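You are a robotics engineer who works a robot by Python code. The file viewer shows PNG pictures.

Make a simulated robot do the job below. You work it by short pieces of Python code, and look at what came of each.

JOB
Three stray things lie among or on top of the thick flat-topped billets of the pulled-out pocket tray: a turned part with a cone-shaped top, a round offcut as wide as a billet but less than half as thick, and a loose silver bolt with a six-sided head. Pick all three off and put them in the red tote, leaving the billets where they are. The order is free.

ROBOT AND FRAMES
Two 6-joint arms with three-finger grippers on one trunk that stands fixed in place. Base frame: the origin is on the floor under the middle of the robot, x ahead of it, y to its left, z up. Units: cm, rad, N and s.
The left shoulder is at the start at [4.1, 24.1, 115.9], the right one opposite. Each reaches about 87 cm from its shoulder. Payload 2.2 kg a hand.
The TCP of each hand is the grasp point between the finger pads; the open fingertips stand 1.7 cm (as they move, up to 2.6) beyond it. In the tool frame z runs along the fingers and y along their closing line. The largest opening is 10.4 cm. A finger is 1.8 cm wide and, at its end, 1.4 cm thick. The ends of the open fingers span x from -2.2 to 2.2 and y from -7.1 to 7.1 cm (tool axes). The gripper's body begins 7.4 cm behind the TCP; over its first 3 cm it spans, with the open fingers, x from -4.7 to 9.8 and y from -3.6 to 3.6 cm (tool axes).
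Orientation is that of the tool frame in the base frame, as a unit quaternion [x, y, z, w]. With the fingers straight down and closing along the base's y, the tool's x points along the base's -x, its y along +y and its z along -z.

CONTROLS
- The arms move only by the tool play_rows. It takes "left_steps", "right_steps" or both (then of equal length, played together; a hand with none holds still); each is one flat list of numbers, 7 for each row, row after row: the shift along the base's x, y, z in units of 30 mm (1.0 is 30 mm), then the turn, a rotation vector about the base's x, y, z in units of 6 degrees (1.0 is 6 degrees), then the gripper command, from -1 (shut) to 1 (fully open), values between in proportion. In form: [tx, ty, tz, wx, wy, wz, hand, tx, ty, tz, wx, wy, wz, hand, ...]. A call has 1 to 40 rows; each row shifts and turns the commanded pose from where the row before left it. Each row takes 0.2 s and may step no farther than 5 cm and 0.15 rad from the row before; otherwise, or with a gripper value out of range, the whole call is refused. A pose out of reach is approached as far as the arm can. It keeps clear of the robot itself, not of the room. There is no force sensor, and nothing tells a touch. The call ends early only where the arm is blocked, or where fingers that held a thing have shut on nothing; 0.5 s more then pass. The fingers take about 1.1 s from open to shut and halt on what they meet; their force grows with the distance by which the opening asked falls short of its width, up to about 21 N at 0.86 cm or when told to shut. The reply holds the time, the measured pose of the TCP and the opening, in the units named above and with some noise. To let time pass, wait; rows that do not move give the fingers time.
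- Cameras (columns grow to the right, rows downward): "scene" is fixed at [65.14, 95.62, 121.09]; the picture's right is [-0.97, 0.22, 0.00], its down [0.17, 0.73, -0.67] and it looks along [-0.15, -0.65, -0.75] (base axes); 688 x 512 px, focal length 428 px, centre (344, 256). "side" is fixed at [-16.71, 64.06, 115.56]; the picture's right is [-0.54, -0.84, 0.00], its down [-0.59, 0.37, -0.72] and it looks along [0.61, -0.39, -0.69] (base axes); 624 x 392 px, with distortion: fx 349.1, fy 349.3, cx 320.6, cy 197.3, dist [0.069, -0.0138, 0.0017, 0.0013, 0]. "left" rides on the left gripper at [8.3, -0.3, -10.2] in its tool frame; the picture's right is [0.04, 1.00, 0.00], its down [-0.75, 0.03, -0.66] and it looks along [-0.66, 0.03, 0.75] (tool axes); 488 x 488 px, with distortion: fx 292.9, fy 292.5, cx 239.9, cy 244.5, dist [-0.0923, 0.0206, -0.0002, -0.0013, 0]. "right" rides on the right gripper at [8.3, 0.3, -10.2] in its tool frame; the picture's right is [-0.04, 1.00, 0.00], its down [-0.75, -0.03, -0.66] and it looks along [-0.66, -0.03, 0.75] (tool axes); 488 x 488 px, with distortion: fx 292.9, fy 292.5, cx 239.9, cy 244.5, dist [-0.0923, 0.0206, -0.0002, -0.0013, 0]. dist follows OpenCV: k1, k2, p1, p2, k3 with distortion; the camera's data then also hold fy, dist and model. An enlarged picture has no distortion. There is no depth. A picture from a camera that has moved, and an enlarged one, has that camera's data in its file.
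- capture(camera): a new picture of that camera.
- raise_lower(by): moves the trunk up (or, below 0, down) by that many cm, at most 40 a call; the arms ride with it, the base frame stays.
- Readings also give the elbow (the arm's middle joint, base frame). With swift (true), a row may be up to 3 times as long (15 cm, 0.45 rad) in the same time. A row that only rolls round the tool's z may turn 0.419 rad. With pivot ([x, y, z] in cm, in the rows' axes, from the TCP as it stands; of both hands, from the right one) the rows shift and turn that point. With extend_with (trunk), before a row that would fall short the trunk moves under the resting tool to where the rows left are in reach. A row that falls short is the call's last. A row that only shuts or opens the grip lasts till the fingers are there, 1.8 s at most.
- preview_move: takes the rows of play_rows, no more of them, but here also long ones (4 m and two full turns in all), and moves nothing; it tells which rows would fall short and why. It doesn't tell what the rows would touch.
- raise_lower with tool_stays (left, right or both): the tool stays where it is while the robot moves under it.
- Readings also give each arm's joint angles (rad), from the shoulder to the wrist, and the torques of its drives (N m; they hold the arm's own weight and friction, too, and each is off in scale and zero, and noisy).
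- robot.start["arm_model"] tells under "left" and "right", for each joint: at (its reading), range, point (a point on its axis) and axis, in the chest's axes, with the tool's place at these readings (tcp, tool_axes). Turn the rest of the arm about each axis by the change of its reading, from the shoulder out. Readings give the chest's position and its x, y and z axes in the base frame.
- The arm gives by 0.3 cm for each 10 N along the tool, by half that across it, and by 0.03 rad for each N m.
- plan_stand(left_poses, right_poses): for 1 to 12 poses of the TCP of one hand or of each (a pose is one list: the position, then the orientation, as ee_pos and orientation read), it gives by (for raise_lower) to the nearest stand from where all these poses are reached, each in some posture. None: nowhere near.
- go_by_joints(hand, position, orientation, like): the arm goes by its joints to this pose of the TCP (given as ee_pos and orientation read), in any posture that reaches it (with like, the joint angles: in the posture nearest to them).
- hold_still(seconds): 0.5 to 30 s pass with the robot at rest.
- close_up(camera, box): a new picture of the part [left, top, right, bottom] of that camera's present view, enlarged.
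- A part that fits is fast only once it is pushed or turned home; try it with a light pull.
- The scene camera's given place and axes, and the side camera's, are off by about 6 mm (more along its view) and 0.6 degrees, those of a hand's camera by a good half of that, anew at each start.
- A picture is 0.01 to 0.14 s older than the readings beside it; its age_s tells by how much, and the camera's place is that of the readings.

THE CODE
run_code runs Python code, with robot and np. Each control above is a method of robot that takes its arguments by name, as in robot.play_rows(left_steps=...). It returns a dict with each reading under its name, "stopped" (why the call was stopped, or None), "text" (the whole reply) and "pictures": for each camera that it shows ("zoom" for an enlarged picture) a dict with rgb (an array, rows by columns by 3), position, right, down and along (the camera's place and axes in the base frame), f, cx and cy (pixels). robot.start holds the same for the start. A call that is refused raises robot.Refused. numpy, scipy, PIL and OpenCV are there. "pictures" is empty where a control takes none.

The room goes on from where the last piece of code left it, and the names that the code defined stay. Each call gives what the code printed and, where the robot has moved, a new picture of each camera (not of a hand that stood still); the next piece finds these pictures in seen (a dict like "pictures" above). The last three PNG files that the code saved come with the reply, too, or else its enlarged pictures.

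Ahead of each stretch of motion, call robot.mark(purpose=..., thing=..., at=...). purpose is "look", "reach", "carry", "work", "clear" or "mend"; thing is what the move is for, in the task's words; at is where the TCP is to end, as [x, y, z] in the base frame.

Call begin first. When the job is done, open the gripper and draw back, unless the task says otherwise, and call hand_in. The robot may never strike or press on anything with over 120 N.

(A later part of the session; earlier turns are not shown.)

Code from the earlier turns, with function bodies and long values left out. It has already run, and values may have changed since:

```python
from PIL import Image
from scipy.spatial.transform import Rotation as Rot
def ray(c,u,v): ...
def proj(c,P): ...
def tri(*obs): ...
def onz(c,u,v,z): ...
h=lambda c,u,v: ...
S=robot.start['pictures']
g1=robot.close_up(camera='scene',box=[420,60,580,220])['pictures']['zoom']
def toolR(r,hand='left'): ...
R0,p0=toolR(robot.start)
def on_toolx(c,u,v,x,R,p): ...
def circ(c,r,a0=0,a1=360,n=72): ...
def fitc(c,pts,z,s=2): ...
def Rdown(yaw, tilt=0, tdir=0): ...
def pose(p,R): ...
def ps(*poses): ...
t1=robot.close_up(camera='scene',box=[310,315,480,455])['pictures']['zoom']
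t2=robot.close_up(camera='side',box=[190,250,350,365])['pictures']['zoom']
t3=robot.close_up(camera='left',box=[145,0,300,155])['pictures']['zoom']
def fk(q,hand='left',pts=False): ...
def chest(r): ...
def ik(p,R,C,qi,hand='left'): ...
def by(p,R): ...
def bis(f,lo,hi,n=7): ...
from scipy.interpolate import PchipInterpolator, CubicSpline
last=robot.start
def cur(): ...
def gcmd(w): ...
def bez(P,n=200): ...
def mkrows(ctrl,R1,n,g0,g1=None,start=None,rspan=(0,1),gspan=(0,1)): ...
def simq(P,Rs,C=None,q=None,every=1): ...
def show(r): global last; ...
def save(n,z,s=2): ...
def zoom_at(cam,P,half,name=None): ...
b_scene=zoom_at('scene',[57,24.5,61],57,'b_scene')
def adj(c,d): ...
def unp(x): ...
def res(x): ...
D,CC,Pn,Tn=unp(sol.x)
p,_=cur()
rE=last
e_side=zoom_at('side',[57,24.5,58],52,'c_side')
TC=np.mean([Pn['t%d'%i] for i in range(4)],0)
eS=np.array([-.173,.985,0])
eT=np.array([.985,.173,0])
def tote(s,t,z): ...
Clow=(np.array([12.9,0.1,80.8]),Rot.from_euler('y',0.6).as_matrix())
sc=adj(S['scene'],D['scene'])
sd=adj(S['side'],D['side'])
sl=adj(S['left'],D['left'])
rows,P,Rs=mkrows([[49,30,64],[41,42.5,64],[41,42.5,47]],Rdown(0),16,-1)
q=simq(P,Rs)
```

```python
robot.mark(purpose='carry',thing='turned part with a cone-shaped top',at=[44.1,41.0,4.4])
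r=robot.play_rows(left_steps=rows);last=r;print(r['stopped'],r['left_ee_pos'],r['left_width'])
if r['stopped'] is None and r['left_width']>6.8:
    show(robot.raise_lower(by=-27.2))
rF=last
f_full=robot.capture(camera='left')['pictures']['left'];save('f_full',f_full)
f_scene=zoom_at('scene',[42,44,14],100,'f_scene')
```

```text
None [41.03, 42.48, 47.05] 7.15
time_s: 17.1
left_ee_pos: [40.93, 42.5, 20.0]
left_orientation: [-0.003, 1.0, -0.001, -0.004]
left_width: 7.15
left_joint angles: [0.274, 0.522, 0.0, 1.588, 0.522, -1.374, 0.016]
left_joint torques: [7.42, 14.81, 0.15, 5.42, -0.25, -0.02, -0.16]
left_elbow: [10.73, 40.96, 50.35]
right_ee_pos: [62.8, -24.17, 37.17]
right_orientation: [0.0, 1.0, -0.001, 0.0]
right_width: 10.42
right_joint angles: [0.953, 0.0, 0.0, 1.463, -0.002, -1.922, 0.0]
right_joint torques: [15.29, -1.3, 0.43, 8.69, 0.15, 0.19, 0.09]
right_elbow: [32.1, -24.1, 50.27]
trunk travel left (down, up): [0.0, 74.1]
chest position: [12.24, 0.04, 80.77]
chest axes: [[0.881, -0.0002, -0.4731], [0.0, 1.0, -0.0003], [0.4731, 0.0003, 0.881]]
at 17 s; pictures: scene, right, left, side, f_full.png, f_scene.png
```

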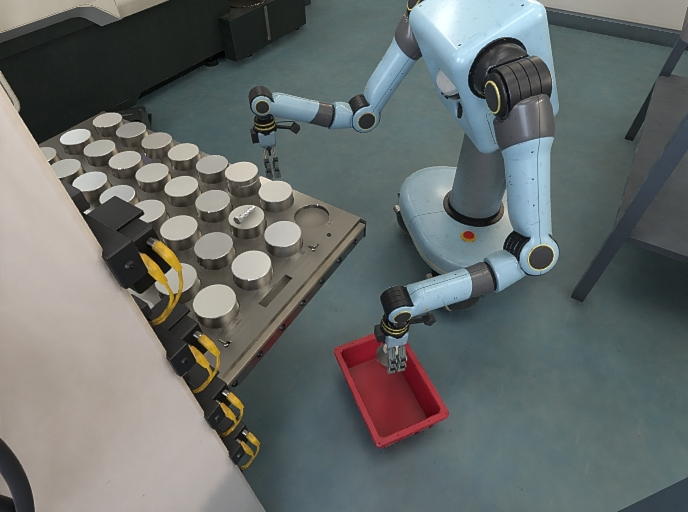

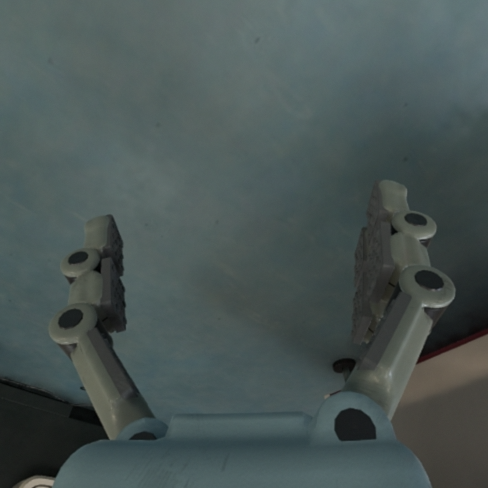

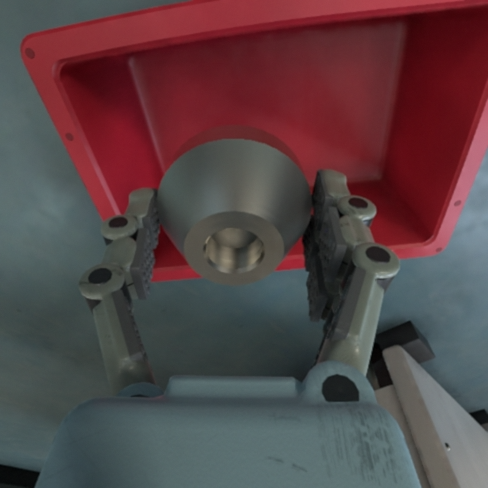

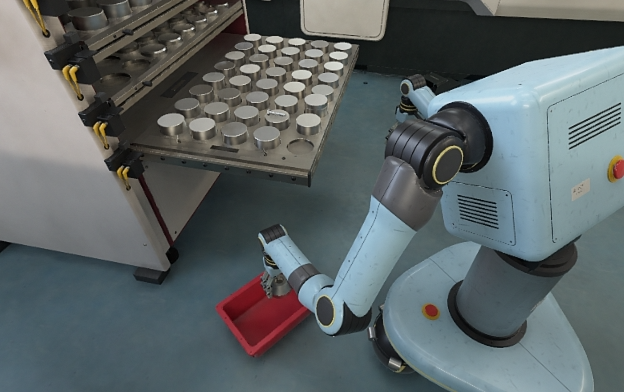

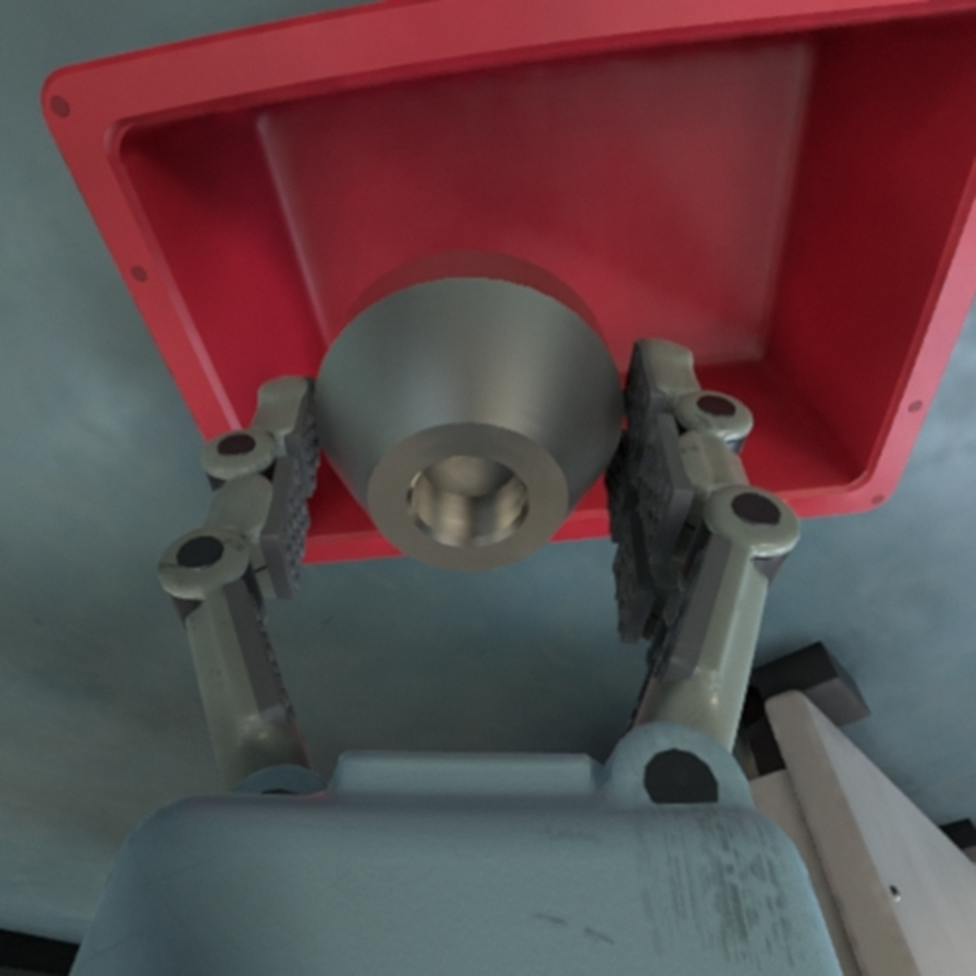

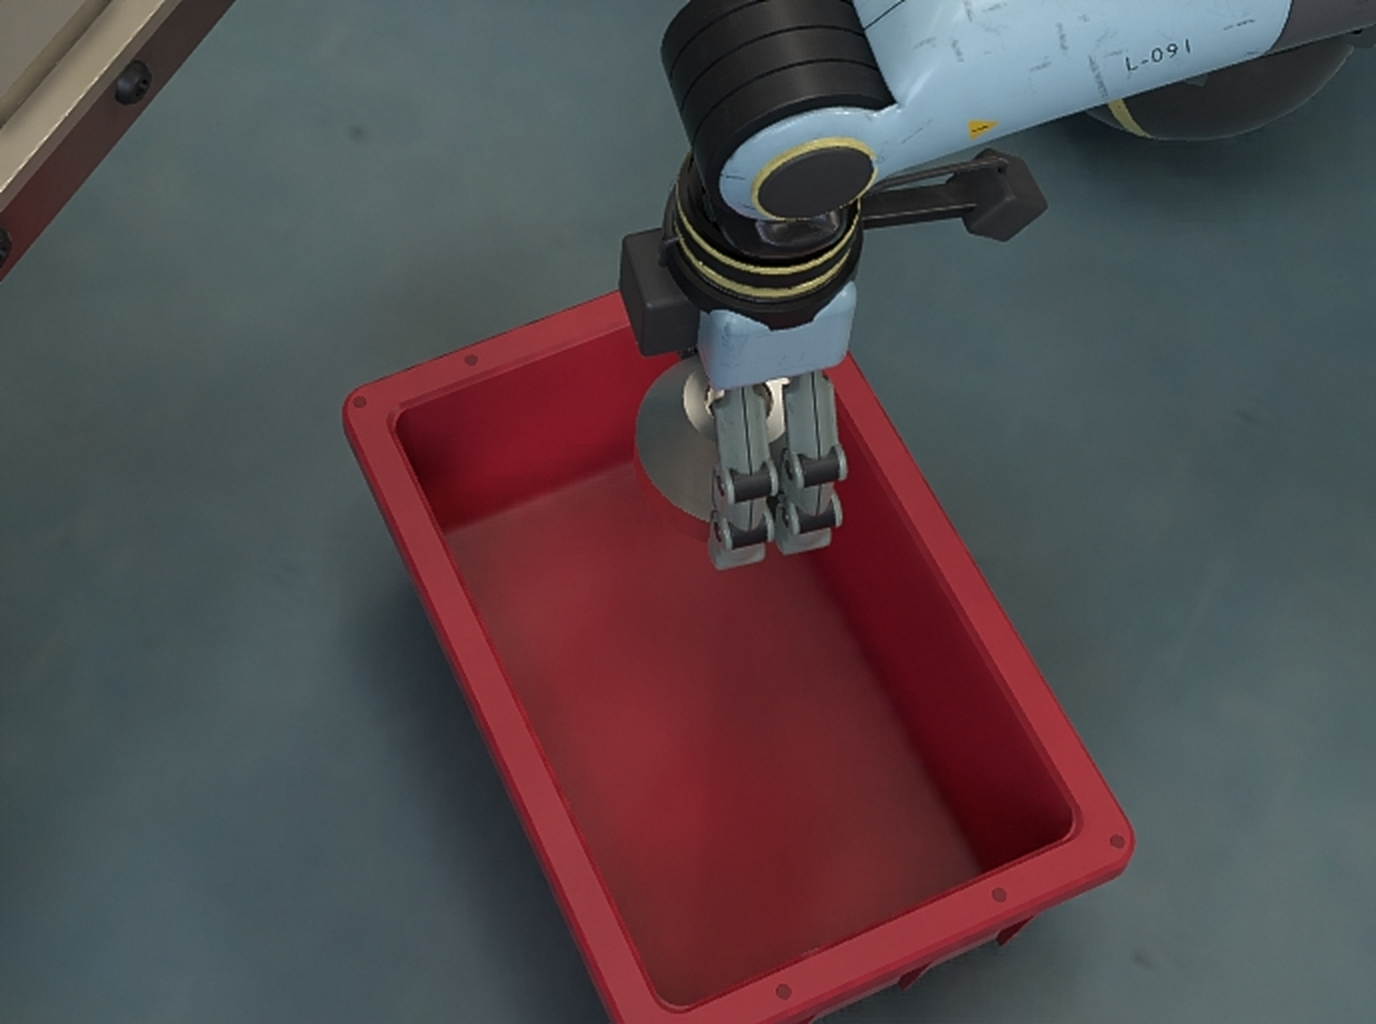

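```python
Clow=chest(rF)
fl=adj(f_full,D['left']);T1=adj(t1,D['scene']);T2=adj(t2,D['side']);T3=adj(t3,D['left'])
print('dot0',tri(h(fl,60,106),h(T1,692,89),h(T2,981,296)),'dot2',tri(h(fl,878,498),h(T1,574,940),h(T2,264,385)))
print('floor corner',tri(h(fl,260,118),h(T1,655,278)),tri(h(T2,741,214),h(T3,306,669)),tri(h(fl,765,360),h(T3,779,598)))
for uv in ((258,115),(765,360),(815,35)):
    p=onz(*h(fl,*uv),0.4);print(p,(p-TC)@eS,(p-TC)@eT)
# part underside
es=adj(e_side,D['side']);pe=np.array(rE['left_ee_pos'])
for dz in (1.8,1.9,2.0,3.7,3.8,3.9,4.0,4.1):
    print(dz,proj(es,circ(pe+[-.03,-.3,-dz],3.8))[:,1].max()*2)
rows,P,Rs=mkrows([tote(-4.4,1.5,15),tote(-4.4,1.5,12),tote(-4.4,1.5,4.4)],Rdown(3),13,-1)
q=simq(P,Rs,every=2)
print(robot.preview_move(left_steps=rows)['text'])
for s,t,z,tl in ((4.5,-2,3,0),(4.5,-2,3,5),(4.5,-2,3,10),(8,2,3,20)):
    rr,_,_=mkrows([tote(s,t,z)],Rdown(-20,tl,45),10,-1);print(s,t,z,tl,robot.preview_move(left_steps=rr)['text'])
```

```text
dot0 (array([34.95, 29.62, 10.35]), array([0.28, 0.15, 0.15])) dot2 (array([48.9 , 61.14, 10.47]), array([0.28, 0.04, 0.26]))
floor corner (array([36.66, 32.66,  1.02]), array([0.14, 0.14])) (array([51.36, 34.73, -0.44]), array([0.02, 0.02])) (array([46.85, 58.35,  1.62]), array([0.19, 0.19]))
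[36.69 32.25  0.4 ] -12.006041194526784 -7.283232330089179
[47.62 58.96  0.4 ] 12.413947792182265 8.104012660111023
[32.39 56.07  0.4 ] 12.198690530159693 -7.403318301516367
1.8 387.30613554045146
1.9 390.88681054040103
2.0 394.4622658518181
3.7 454.4573180377894
3.8 457.94073751606004
3.9 461.41914843998984
4.0 464.8925616039696
4.1 468.36098777139443
[40.93 42.5  20.  ] [ 0.28  0.52  1.59  0.52 -1.38  0.01] 0.0 elbow [10.59 41.27 50.17]
[41.4  42.31 19.22] [ 0.3   0.5   1.55  0.5  -1.37 -0.  ] 0.0 elbow [11.17 40.57 49.72]
[42.55 41.85 16.95] [ 0.36  0.44  1.44  0.46 -1.32 -0.04] 0.0 elbow [12.82 38.84 48.73]
[43.59 41.44 13.49] [ 0.43  0.38  1.27  0.41 -1.24 -0.09] 0.0 elbow [15.08 36.9  47.88]
[43.97 41.29  9.65] [ 0.51  0.33  1.06  0.37 -1.11 -0.14] 0.0 elbow [17.55 35.39 47.5 ]
[44.03 41.26  6.45] [ 0.59  0.3   0.85  0.36 -0.99 -0.19] 0.0 elbow [20.19 34.36 47.56]
[44.03 41.26  4.64] [ 0.65  0.29  0.69  0.37 -0.9  -0.23] 0.0 elbow [22.29 33.83 47.87]
[44.03 41.26  4.4 ] [ 0.66  0.28  0.67  0.37 -0.88 -0.24] 0.0 elbow [22.62 33.76 47.93]
every row is in reach
4.5 -2 3 0 every row is in reach
4.5 -2 3 5 every row is in reach
4.5 -2 3 10 every row is in reach
8 2 3 20 every row is in reach
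at 17 s; pictures: scene, side
```

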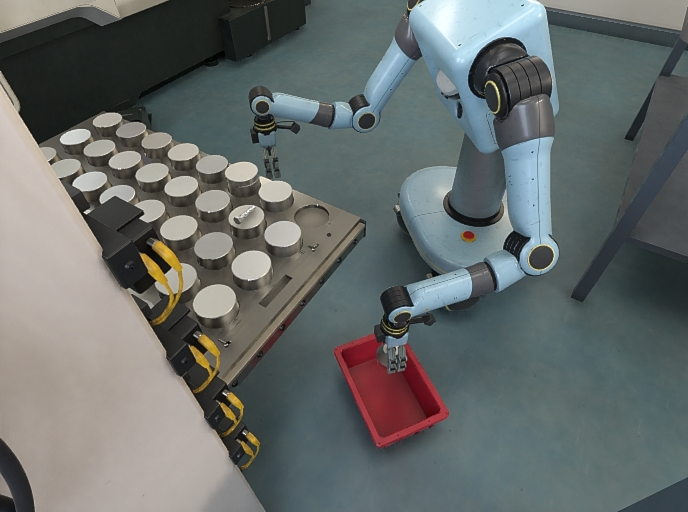

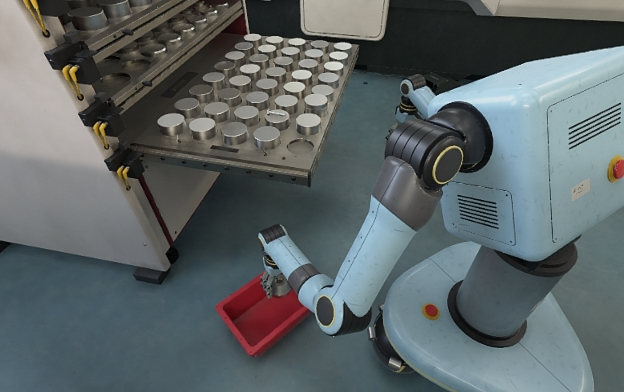

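```python
tg=tote(-4.4,1.5,4.25)
robot.mark(purpose='carry',thing='turned part with a cone-shaped top',at=[float(x) for x in tg])
rows,P,Rs=mkrows([tote(-4.4,1.5,15),tote(-4.4,1.5,12),tg],Rdown(3),13,-1)
show(robot.play_rows(left_steps=rows))
rG=last
g_full=robot.capture(camera='left')['pictures']['left'];save('f_full',g_full)
g_scene=zoom_at('scene',[44,41,5],60,'f_scene')
g_side=zoom_at('side',[44,41,5],55,'f_side')
print(g_full['position'])
```

```text
time_s: 20.2
left_ee_pos: [44.06, 41.08, 4.21]
left_orientation: [-0.025, 1.0, 0.0, 0.001]
left_width: 7.15
left_joint angles: [0.665, 0.283, 0.0, 0.665, 0.368, -0.876, -0.241]
left_joint torques: [11.88, 11.56, 0.06, 4.3, -0.11, -0.01, -0.15]
left_elbow: [22.56, 33.52, 48.05]
right_ee_pos: [62.88, -24.12, 37.06]
right_orientation: [0.0, 1.0, -0.001, -0.001]
right_width: 10.42
right_joint angles: [0.951, 0.0, 0.0, 1.461, -0.002, -1.92, 0.0]
right_joint torques: [15.98, -0.47, 0.36, 8.33, 0.21, 0.13, 0.11]
right_elbow: [32.1, -24.1, 50.27]
left joints allow a turn about the tool's z of: [2.618, -3.142]
trunk travel left (down, up): [0.0, 74.1]
chest position: [12.25, 0.04, 80.76]
chest axes: [[0.8809, -0.0001, -0.4734], [0.0, 1.0, -0.0003], [0.4734, 0.0002, 0.8809]]
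[35.8  40.27 14.4 ]
at 20 s; pictures: scene, left, side, f_full.png, f_scene.png, f_side.png
```

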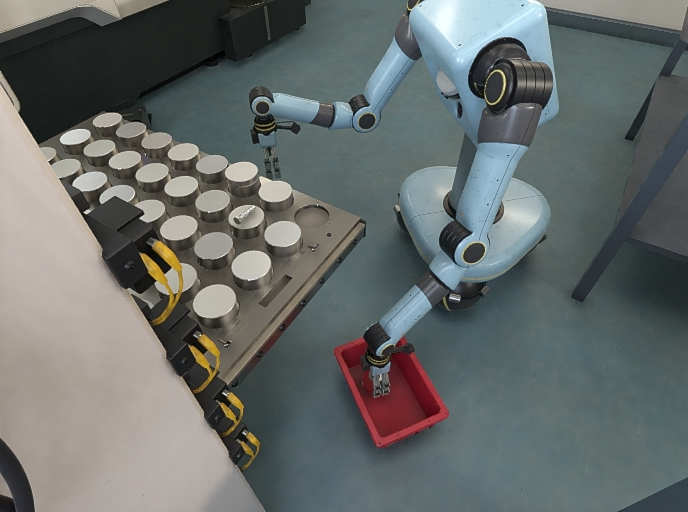

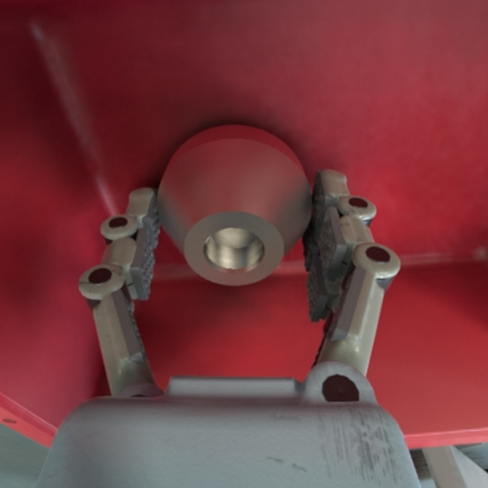

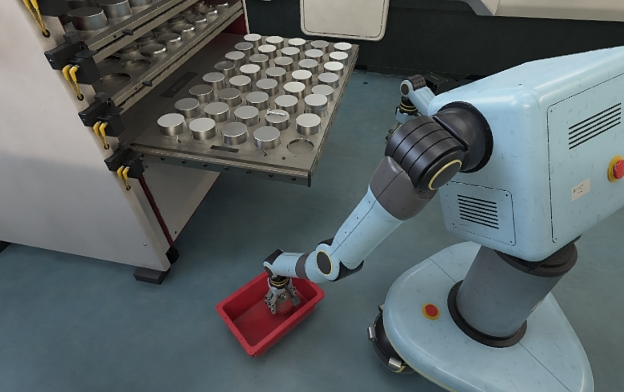

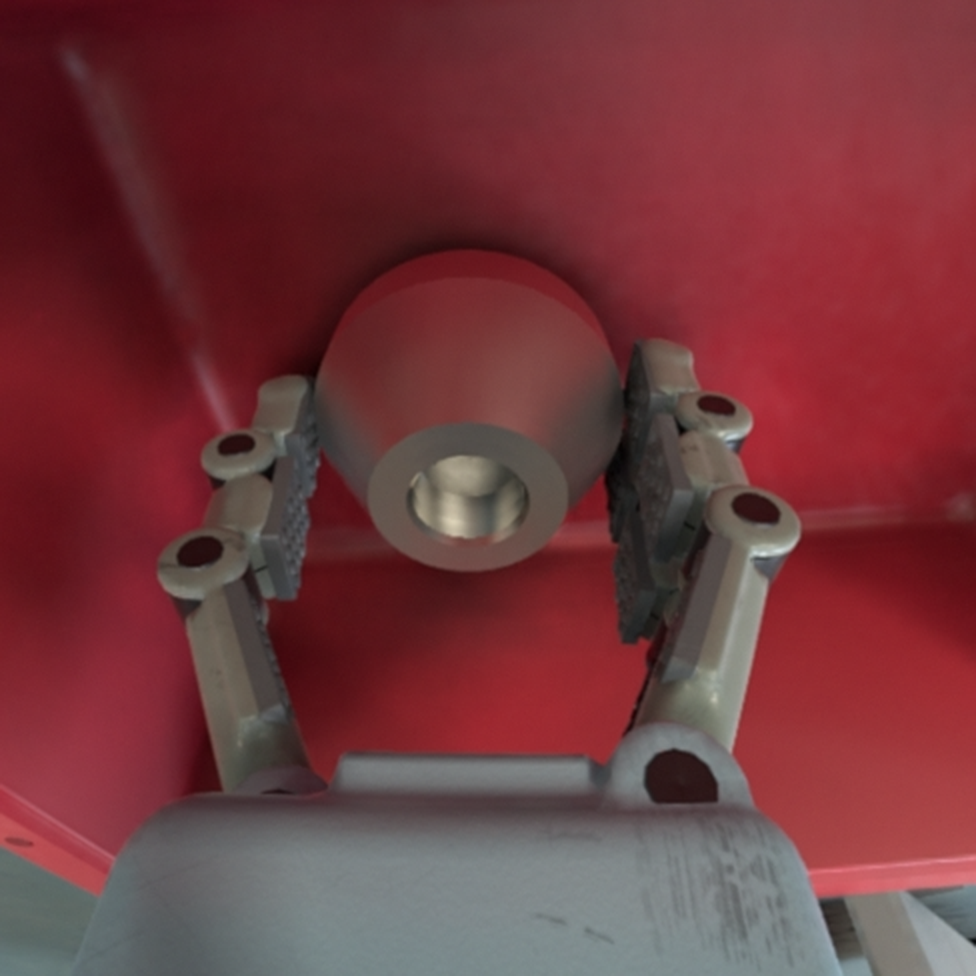

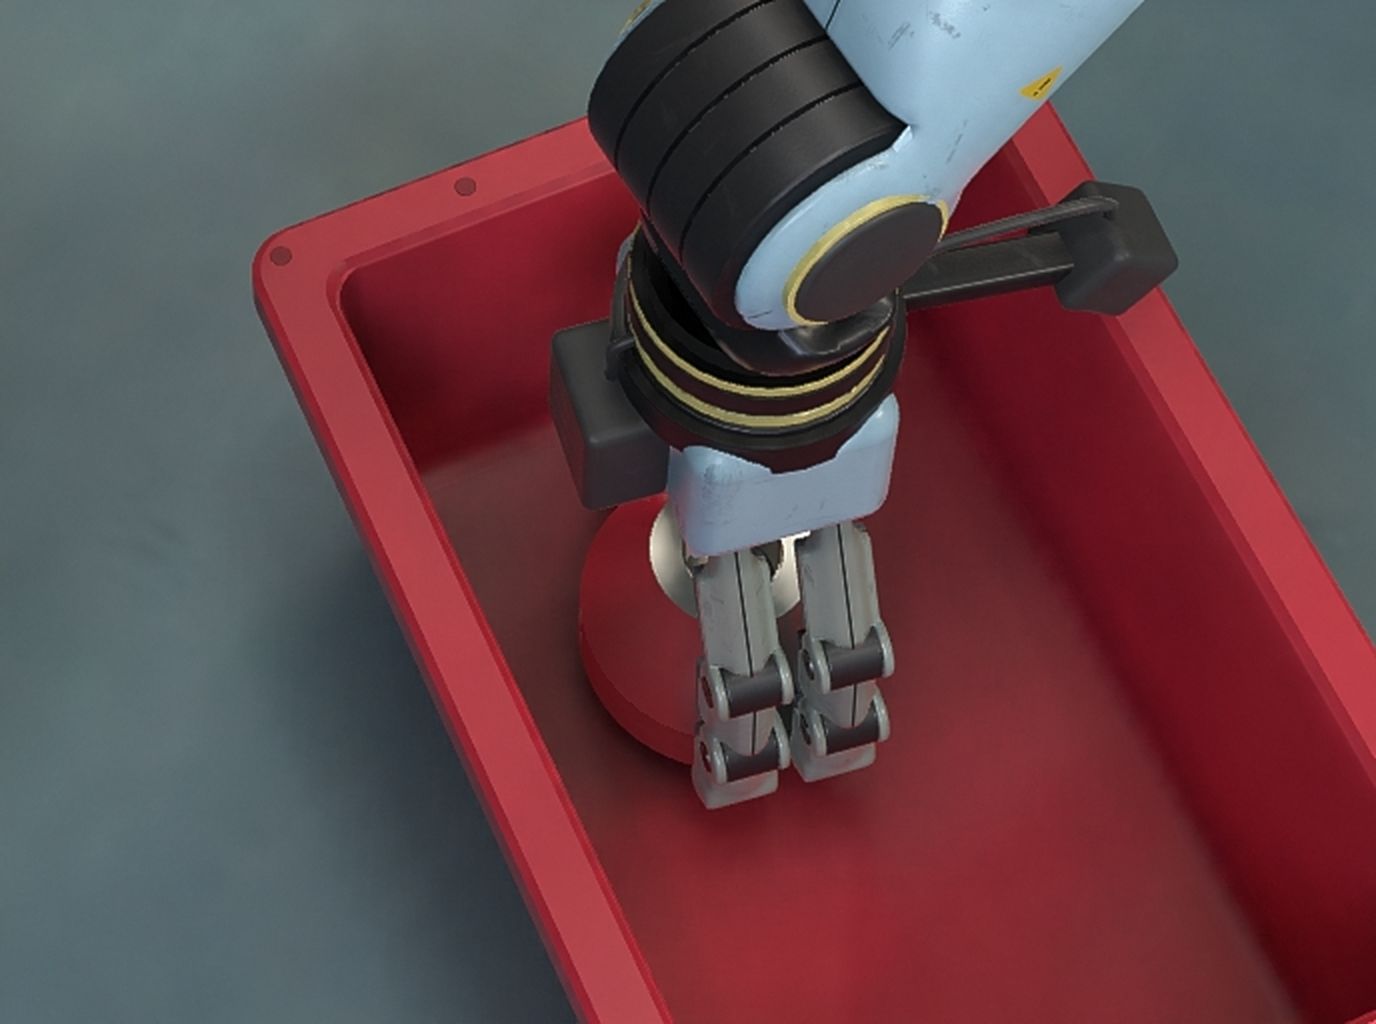

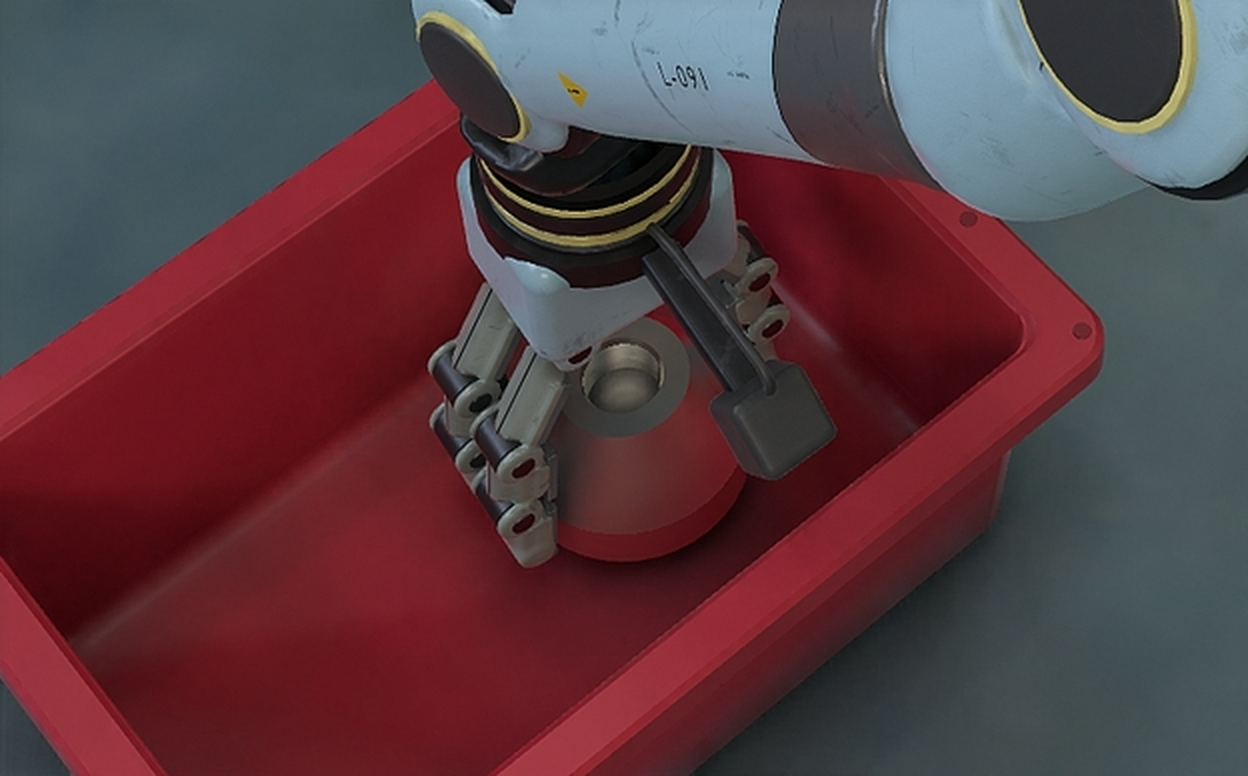

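```python
gz=robot.close_up(camera='left',box=[150,120,320,290])['pictures']['zoom']
robot.mark(purpose='clear',thing='turned part with a cone-shaped top',at=[41,42.5,22])
show(robot.play_rows(left_steps=[0,0,0,0,0,0,gcmd(8.7)]))
hz=robot.close_up(camera='left',box=[150,120,320,290])['pictures']['zoom']
Image.fromarray(np.hstack([gz['rgb'],hz['rgb']])).resize((488*3,732),Image.LANCZOS).save('cmp.png')
print(gz['position'],hz['position'])
```

```text
time_s: 21.1
left_ee_pos: [44.09, 41.1, 4.22]
left_orientation: [-0.025, 1.0, 0.0, 0.001]
left_width: 8.72
left_joint angles: [0.667, 0.284, 0.0, 0.661, 0.368, -0.874, -0.243]
left_joint torques: [11.27, 10.1, -0.19, 2.92, -0.16, -0.17, -0.06]
left_elbow: [22.75, 33.35, 47.94]
right_ee_pos: [62.87, -24.13, 37.05]
right_orientation: [0.0, 1.0, -0.001, -0.001]
right_width: 10.42
right_joint angles: [0.951, 0.0, 0.0, 1.459, -0.002, -1.92, 0.0]
right_joint torques: [16.02, -1.24, 0.3, 8.72, 0.19, 0.06, 0.12]
right_elbow: [32.1, -24.1, 50.27]
left joints allow a turn about the tool's z of: [2.618, -3.142]
trunk travel left (down, up): [0.0, 74.1]
chest position: [12.24, 0.03, 80.76]
chest axes: [[0.881, 0.0, -0.4732], [0.0, 1.0, -0.0001], [0.4732, 0.0001, 0.881]]
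[35.8  40.27 14.4 ] [35.83 40.3  14.42]
at 21 s; pictures: scene, left, side, cmp.png
```

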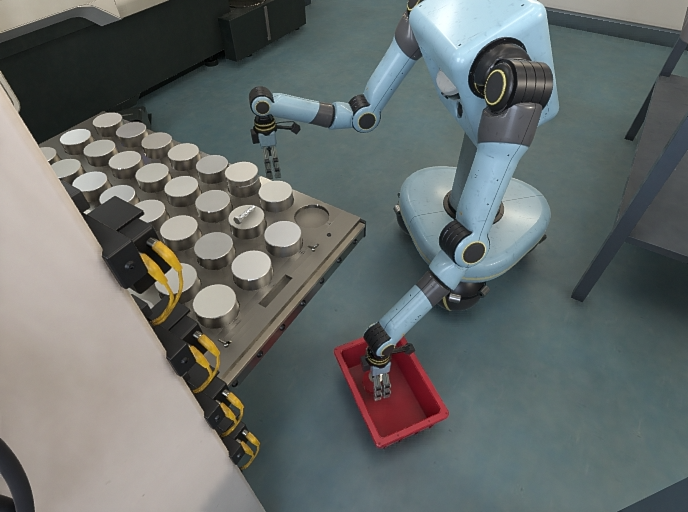

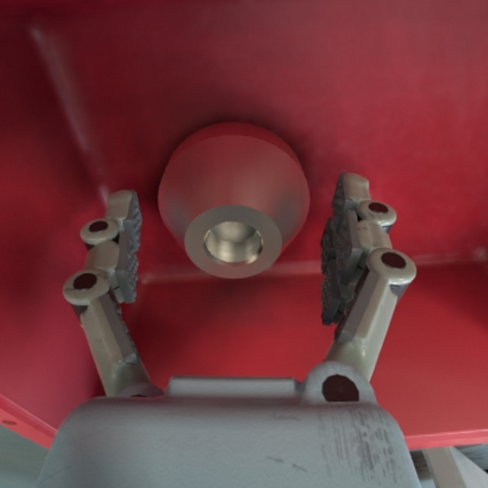

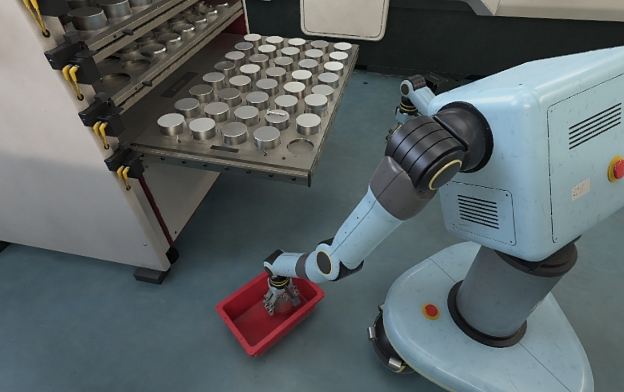

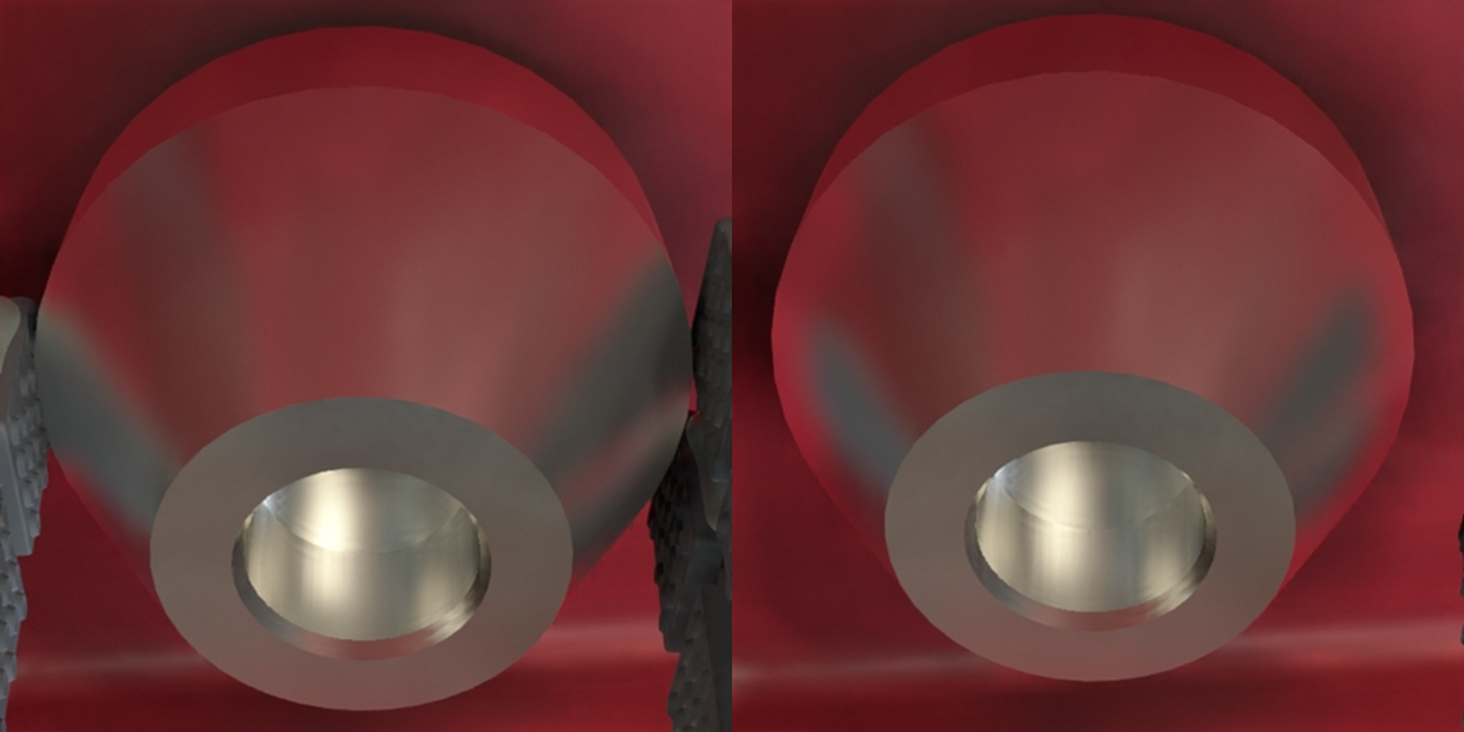

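```python
def chest_at(hh):
    H=[-35.2,-30,-20,-8,0]
    return np.array([np.interp(hh,H,[12.24,10.45,7.1,3.63,2.1]),0.08,116+hh]),Rot.from_euler('y',np.interp(hh,H,[.493,.42,.285,.142,.0823])).as_matrix()
def path(ways,n,g0,g1=None,start=None,gspan=(0,1),ramp=0.3):
    p,Ra=start or cur()
    if g1 is None:g1=g0
    X=np.array([np.r_[p,0,0,0]]+[np.r_[w,(R*Ra.inv()).as_rotvec()*22] for w,R in ways])
    u=np.r_[0,np.cumsum(np.linalg.norm(np.diff(X,axis=0),axis=1))]
    B=PchipInterpolator(u,X)(np.linspace(0,u[-1],400));L=np.r_[0,np.cumsum(np.linalg.norm(np.diff(B,axis=0),axis=1))]
    t=(np.arange(n)+.5)/n;v=np.sin(np.clip(np.minimum(t,1-t)/ramp,0,1)*np.pi/2);s=np.r_[0,np.cumsum(v)]/v.sum()
    Y=np.stack([np.interp(s*L[-1],L,B[:,i]) for i in range(6)],1)
    P=Y[:,:3];Rs=[Rot.from_rotvec(y[3:]/22)*Ra for y in Y];sg=np.clip((s-gspan[0])/(gspan[1]-gspan[0]),0,1)
    rows=[]
    for i in range(n): rows+=list((P[i+1]-P[i])/3)+list((Rs[i+1]*Rs[i].inv()).as_rotvec()/np.radians(6))+[g0+(g1-g0)*sg[i+1]]
    A=np.reshape(rows,(-1,7));print('max step',np.linalg.norm(A[:,:3],axis=1).max()*3,np.linalg.norm(A[:,3:6],axis=1).max()*np.radians(6))
    return [float(x) for x in rows],P,Rs
OFF=CC['off'][:2]
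waysO=[([43,42,30],Rdown(0,0,0)),([43,42,48],Rdown(0,10,10)),([46,38,61],Rdown(0,26,10)),([57,25,66],Rdown(0,24,0)),([OFF[0],OFF[1]+.25,65],Rdown(0))]
p,R=cur()
rows,P,Rs=path(waysO,28,gcmd(8.7),start=(p+[0,0,14],R))
q=simq(P,Rs,chest_at(-21.2))
simq([np.r_[OFF,60.9]],[Rdown(0)],chest_at(-21.2),q)
```

```text
max step 3.9135286134292464 0.08326402307895535
[44.09 41.1  18.22] [ 0.77  0.25  0.18  0.36 -0.68 -0.35] 0.64 elbow [27.09 32.82 65.99]
[44.04 41.14 18.58] [ 0.77  0.26  0.18  0.36 -0.69 -0.35] 0.38 elbow [27.19 32.9  66.08]
[43.9  41.25 19.64] [ 0.67  0.27  0.42  0.34 -0.83 -0.29] 0.0 elbow [24.03 33.26 64.42]
[43.68 41.44 21.38] [ 0.55  0.29  0.67  0.34 -0.96 -0.24] 0.0 elbow [20.57 33.87 63.14]
[43.4  41.67 23.73] [ 0.47  0.31  0.87  0.35 -1.07 -0.21] 0.0 elbow [17.81 34.71 62.55]
[43.13 41.89 26.63] [ 0.4   0.34  1.06  0.37 -1.19 -0.17] 0.0 elbow [15.49 35.76 62.38]
[43.   42.   29.99] [ 0.34  0.38  1.23  0.4  -1.29 -0.13] 0.0 elbow [13.7  36.97 62.55]
[43.   42.   33.67] [ 0.29  0.43  1.39  0.43 -1.39 -0.08] 0.0 elbow [12.21 38.37 62.98]
[43.   42.   37.49] [ 0.25  0.48  1.55  0.48 -1.46 -0.01] 0.0 elbow [10.78 40.1  63.73]
[43.   42.   41.31] [ 0.2   0.55  1.69  0.53 -1.5   0.06] 0.0 elbow [ 9.53 42.15 64.85]
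[43.   42.   45.09] [ 0.16  0.63  1.83  0.59 -1.51  0.15] 0.0 elbow [ 8.54 44.52 66.45]
[43.02 41.98 48.84] [ 0.12  0.74  1.95  0.65 -1.5   0.25] 0.0 elbow [ 7.87 47.2  68.66]
[43.36 41.52 52.37] [ 0.09  0.83  2.06  0.68 -1.47  0.36] 0.0 elbow [ 7.49 49.58 71.05]
[44.   40.64 55.67] [ 0.07  0.91  2.16  0.69 -1.43  0.46] 0.0 elbow [ 7.53 51.28 73.06]
[44.95 39.37 58.84] [ 0.09  0.93  2.24  0.66 -1.45  0.52] 0.0 elbow [ 8.13 51.78 73.66]
[46.52 37.34 61.64] [ 0.21  0.81  2.28  0.61 -1.61  0.47] 0.0 elbow [10.34 49.01 70.38]
[48.74 34.63 63.38] [ 0.37  0.59  2.26  0.5  -1.8   0.35] 0.0 elbow [14.3  43.32 66.03]
[51.12 31.79 64.6 ] [ 0.49  0.39  2.21  0.37 -1.92  0.23] 0.0 elbow [18.29 37.38 63.7 ]
[53.59 28.9  65.47] [ 0.59  0.23  2.15  0.23 -1.99  0.12] 0.0 elbow [21.72 31.84 63.01]
[56.14 25.97 65.96] [ 0.67  0.08  2.06  0.09 -2.    0.04] 0.0 elbow [24.42 26.91 63.37]
[58.74 23.06 66.  ] [ 0.74 -0.04  1.96 -0.04 -1.99 -0.02] 0.0 elbow [26.58 22.72 64.44]
[61.26 20.31 65.97] [ 0.82 -0.13  1.82 -0.13 -1.98 -0.03] 0.0 elbow [28.88 19.78 66.19]
[63.56 17.84 65.89] [ 0.91 -0.18  1.65 -0.18 -1.97 -0.01] 0.0 elbow [31.22 18.   68.34]
[65.6  15.69 65.74] [ 1.01 -0.21  1.48 -0.2  -1.97  0.02] 0.0 elbow [33.48 17.03 70.69]
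[67.32 13.9  65.56] [ 1.1  -0.22  1.29 -0.19 -1.96  0.07] 0.0 elbow [35.52 16.55 73.15]
[68.71 12.49 65.35] [ 1.19 -0.23  1.12 -0.17 -1.93  0.11] 0.0 elbow [37.27 16.34 75.61]
[69.73 11.46 65.17] [ 1.27 -0.23  0.96 -0.14 -1.9   0.14] 0.0 elbow [38.63 16.26 77.87]
[70.35 10.84 65.05] [ 1.33 -0.23  0.84 -0.13 -1.87  0.16] 0.0 elbow [39.52 16.25 79.56]
[70.56 10.63 65.  ] [ 1.35 -0.23  0.8  -0.12 -1.86  0.17] 0.0 elbow [39.82 16.25 80.22]
[70.56 10.38 60.9 ] [ 1.32 -0.23  0.72 -0.12 -1.75  0.18] 0.0 elbow [39.42 16.3  79.35]
at 21 s; pictures: none, as the robot has not moved
```

```python
G=gcmd(8.7)
robot.mark(purpose='clear',thing='turned part with a cone-shaped top',at=[41.5,42.5,22])
p,R=cur()
rows,P,Rs=mkrows([p+[0,0,8],[41.5,42.5,15],[41.5,42.5,22]],Rdown(0),8,G)
r=robot.play_rows(left_steps=rows);last=r;print(r['stopped'],r['left_ee_pos'])
robot.mark(purpose='reach',thing='round offcut',at=[70.56,10.63,61.0])
show(robot.raise_lower(by=14))
waysO=[([42,42.5,48],Rdown(0,10,10)),([46,38,61],Rdown(0,27,10)),([57,25,65],Rdown(0,28,0)),([OFF[0],OFF[1]+.25,64.5],Rdown(0))]
rows,P,Rs=path(waysO,22,G)
q=simq(P,Rs,every=2)
print(robot.preview_move(left_steps=rows)['text'])
```

```text
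None [41.56, 42.6, 22.06]
time_s: 25.6
left_ee_pos: [41.39, 42.54, 35.83]
left_orientation: [0.0, 1.0, 0.001, 0.0]
left_width: 8.72
left_joint angles: [0.222, 0.483, 0.0, 1.501, 0.485, -1.443, -0.033]
left_joint torques: [9.12, 14.56, -0.48, 4.73, -0.1, -0.25, -0.16]
left_elbow: [10.24, 39.99, 63.64]
right_ee_pos: [62.82, -24.05, 51.04]
right_orientation: [0.0, 1.0, -0.001, -0.001]
right_width: 10.42
right_joint angles: [0.892, -0.002, 0.0, 1.203, -0.002, -1.812, 0.0]
right_joint torques: [18.39, -1.39, 0.3, 8.79, 0.17, 0.02, 0.13]
right_elbow: [31.23, -23.97, 68.02]
trunk travel left (down, up): [-14.0, 60.1]
chest position: [7.22, 0.12, 94.77]
chest axes: [[0.9599, 0.0, -0.2804], [0.0, 1.0, -0.0001], [0.2804, 0.0001, 0.9599]]
max step 4.036563390850571 0.09391990087063752
[41.39 42.54 35.83] [ 0.23  0.48  1.5   0.48 -1.45 -0.03] 0.0 elbow [10.36 40.02 63.66]
[41.41 42.54 37.67] [ 0.2   0.51  1.57  0.5  -1.47  0.  ] 0.0 elbow [ 9.61 40.97 64.14]
[41.6  42.53 42.71] [ 0.14  0.61  1.76  0.58 -1.5   0.11] 0.0 elbow [ 8.05 43.91 65.99]
[42.19 42.4  49.67] [ 0.07  0.8   1.98  0.68 -1.46  0.29] 0.0 elbow [ 6.88 48.78 70.18]
[43.74 40.69 56.48] [ 0.03  0.95  2.19  0.69 -1.4   0.5 ] 0.0 elbow [ 7.11 52.23 74.29]
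[47.08 36.74 61.89] [ 0.22  0.75  2.28  0.56 -1.63  0.44] 0.0 elbow [10.65 47.56 68.95]
[52.   30.84 64.15] [ 0.47  0.34  2.2   0.31 -1.87  0.19] 0.0 elbow [17.94 35.58 62.94]
[57.21 24.77 65.  ] [ 0.62  0.02  2.05  0.03 -1.89  0.01] 0.0 elbow [23.25 25.06 62.85]
[62.43 19.04 64.97] [ 0.79 -0.17  1.77 -0.18 -1.89 -0.04] 0.0 elbow [28.3  18.48 66.22]
[66.74 14.49 64.82] [ 1.02 -0.23  1.38 -0.21 -1.91  0.05] 0.0 elbow [33.82 16.5  71.52]
[69.57 11.62 64.6 ] [ 1.23 -0.23  0.98 -0.15 -1.88  0.14] 0.0 elbow [38.04 16.3  77.31]
[70.56 10.63 64.5 ] [ 1.34 -0.23  0.76 -0.12 -1.83  0.17] 0.0 elbow [39.7  16.36 80.5 ]
every row is in reach
at 26 s; pictures: scene, right, left, side
```

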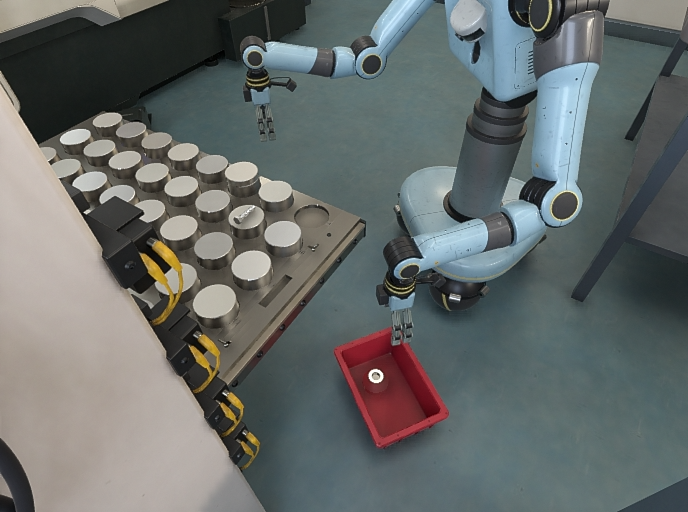

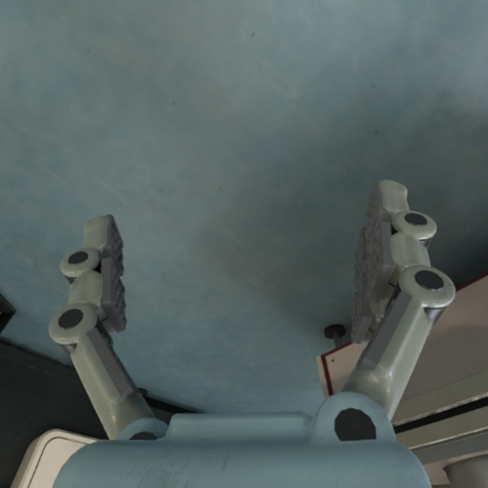

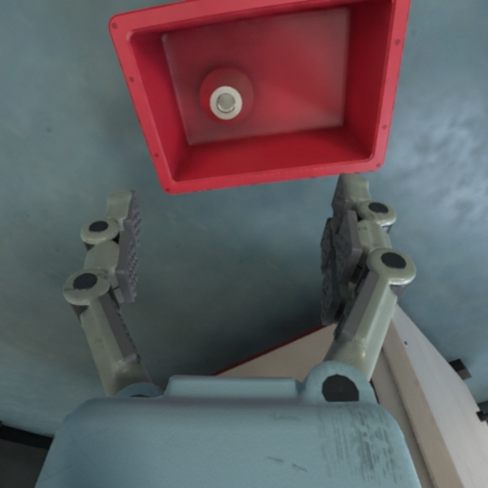

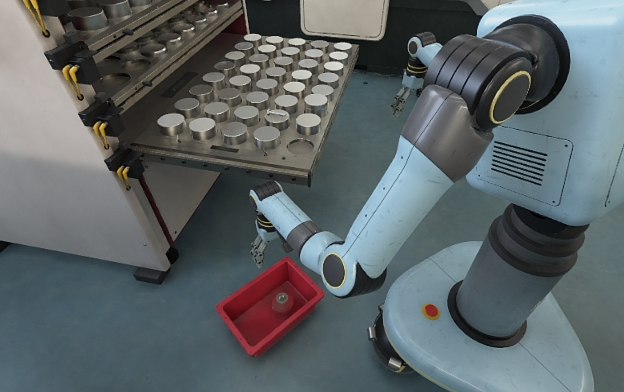

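```python
show(robot.play_rows(left_steps=rows))
rH=last
h_l=zoom_at('left',[*OFF,59.6],150,'c_cone')
h_side=zoom_at('side',[*OFF,61],52,'c_side')
h_scene=zoom_at('scene',[*OFF,61],57,'c_scene')
print(proj(adj(h_l,D['left']),circ([*OFF,59.61],3.82,0,270,4))*2)
```

```text
time_s: 30.4
left_ee_pos: [70.57, 10.79, 64.54]
left_orientation: [0.002, 1.0, 0.0, 0.0]
left_width: 8.72
left_joint angles: [1.332, -0.229, 0.0, 0.785, -0.119, -1.841, 0.164]
left_joint torques: [26.47, -3.43, 0.4, 5.39, -0.1, -0.11, -0.12]
left_elbow: [39.75, 16.32, 80.49]
right_ee_pos: [62.8, -24.16, 51.24]
right_orientation: [0.0, 1.0, -0.001, -0.001]
right_width: 10.42
right_joint angles: [0.892, -0.002, 0.0, 1.204, -0.002, -1.812, 0.0]
right_joint torques: [18.44, -0.48, 0.18, 8.58, 0.28, 0.05, 0.11]
right_elbow: [31.23, -23.97, 68.02]
left joints allow a turn about the tool's z of: [3.142, -2.793]
trunk travel left (down, up): [-14.0, 60.1]
chest position: [7.24, 0.11, 94.77]
chest axes: [[0.9598, 0.0, -0.2806], [0.0, 1.0, 0.0], [0.2806, 0.0, 0.9598]]
[[483.39 669.86]
 [688.02 518.72]
 [492.95 301.53]
 [284.69 506.91]]
at 30 s; pictures: scene, left, side, c_cone.png, c_side.png, c_scene.png
```

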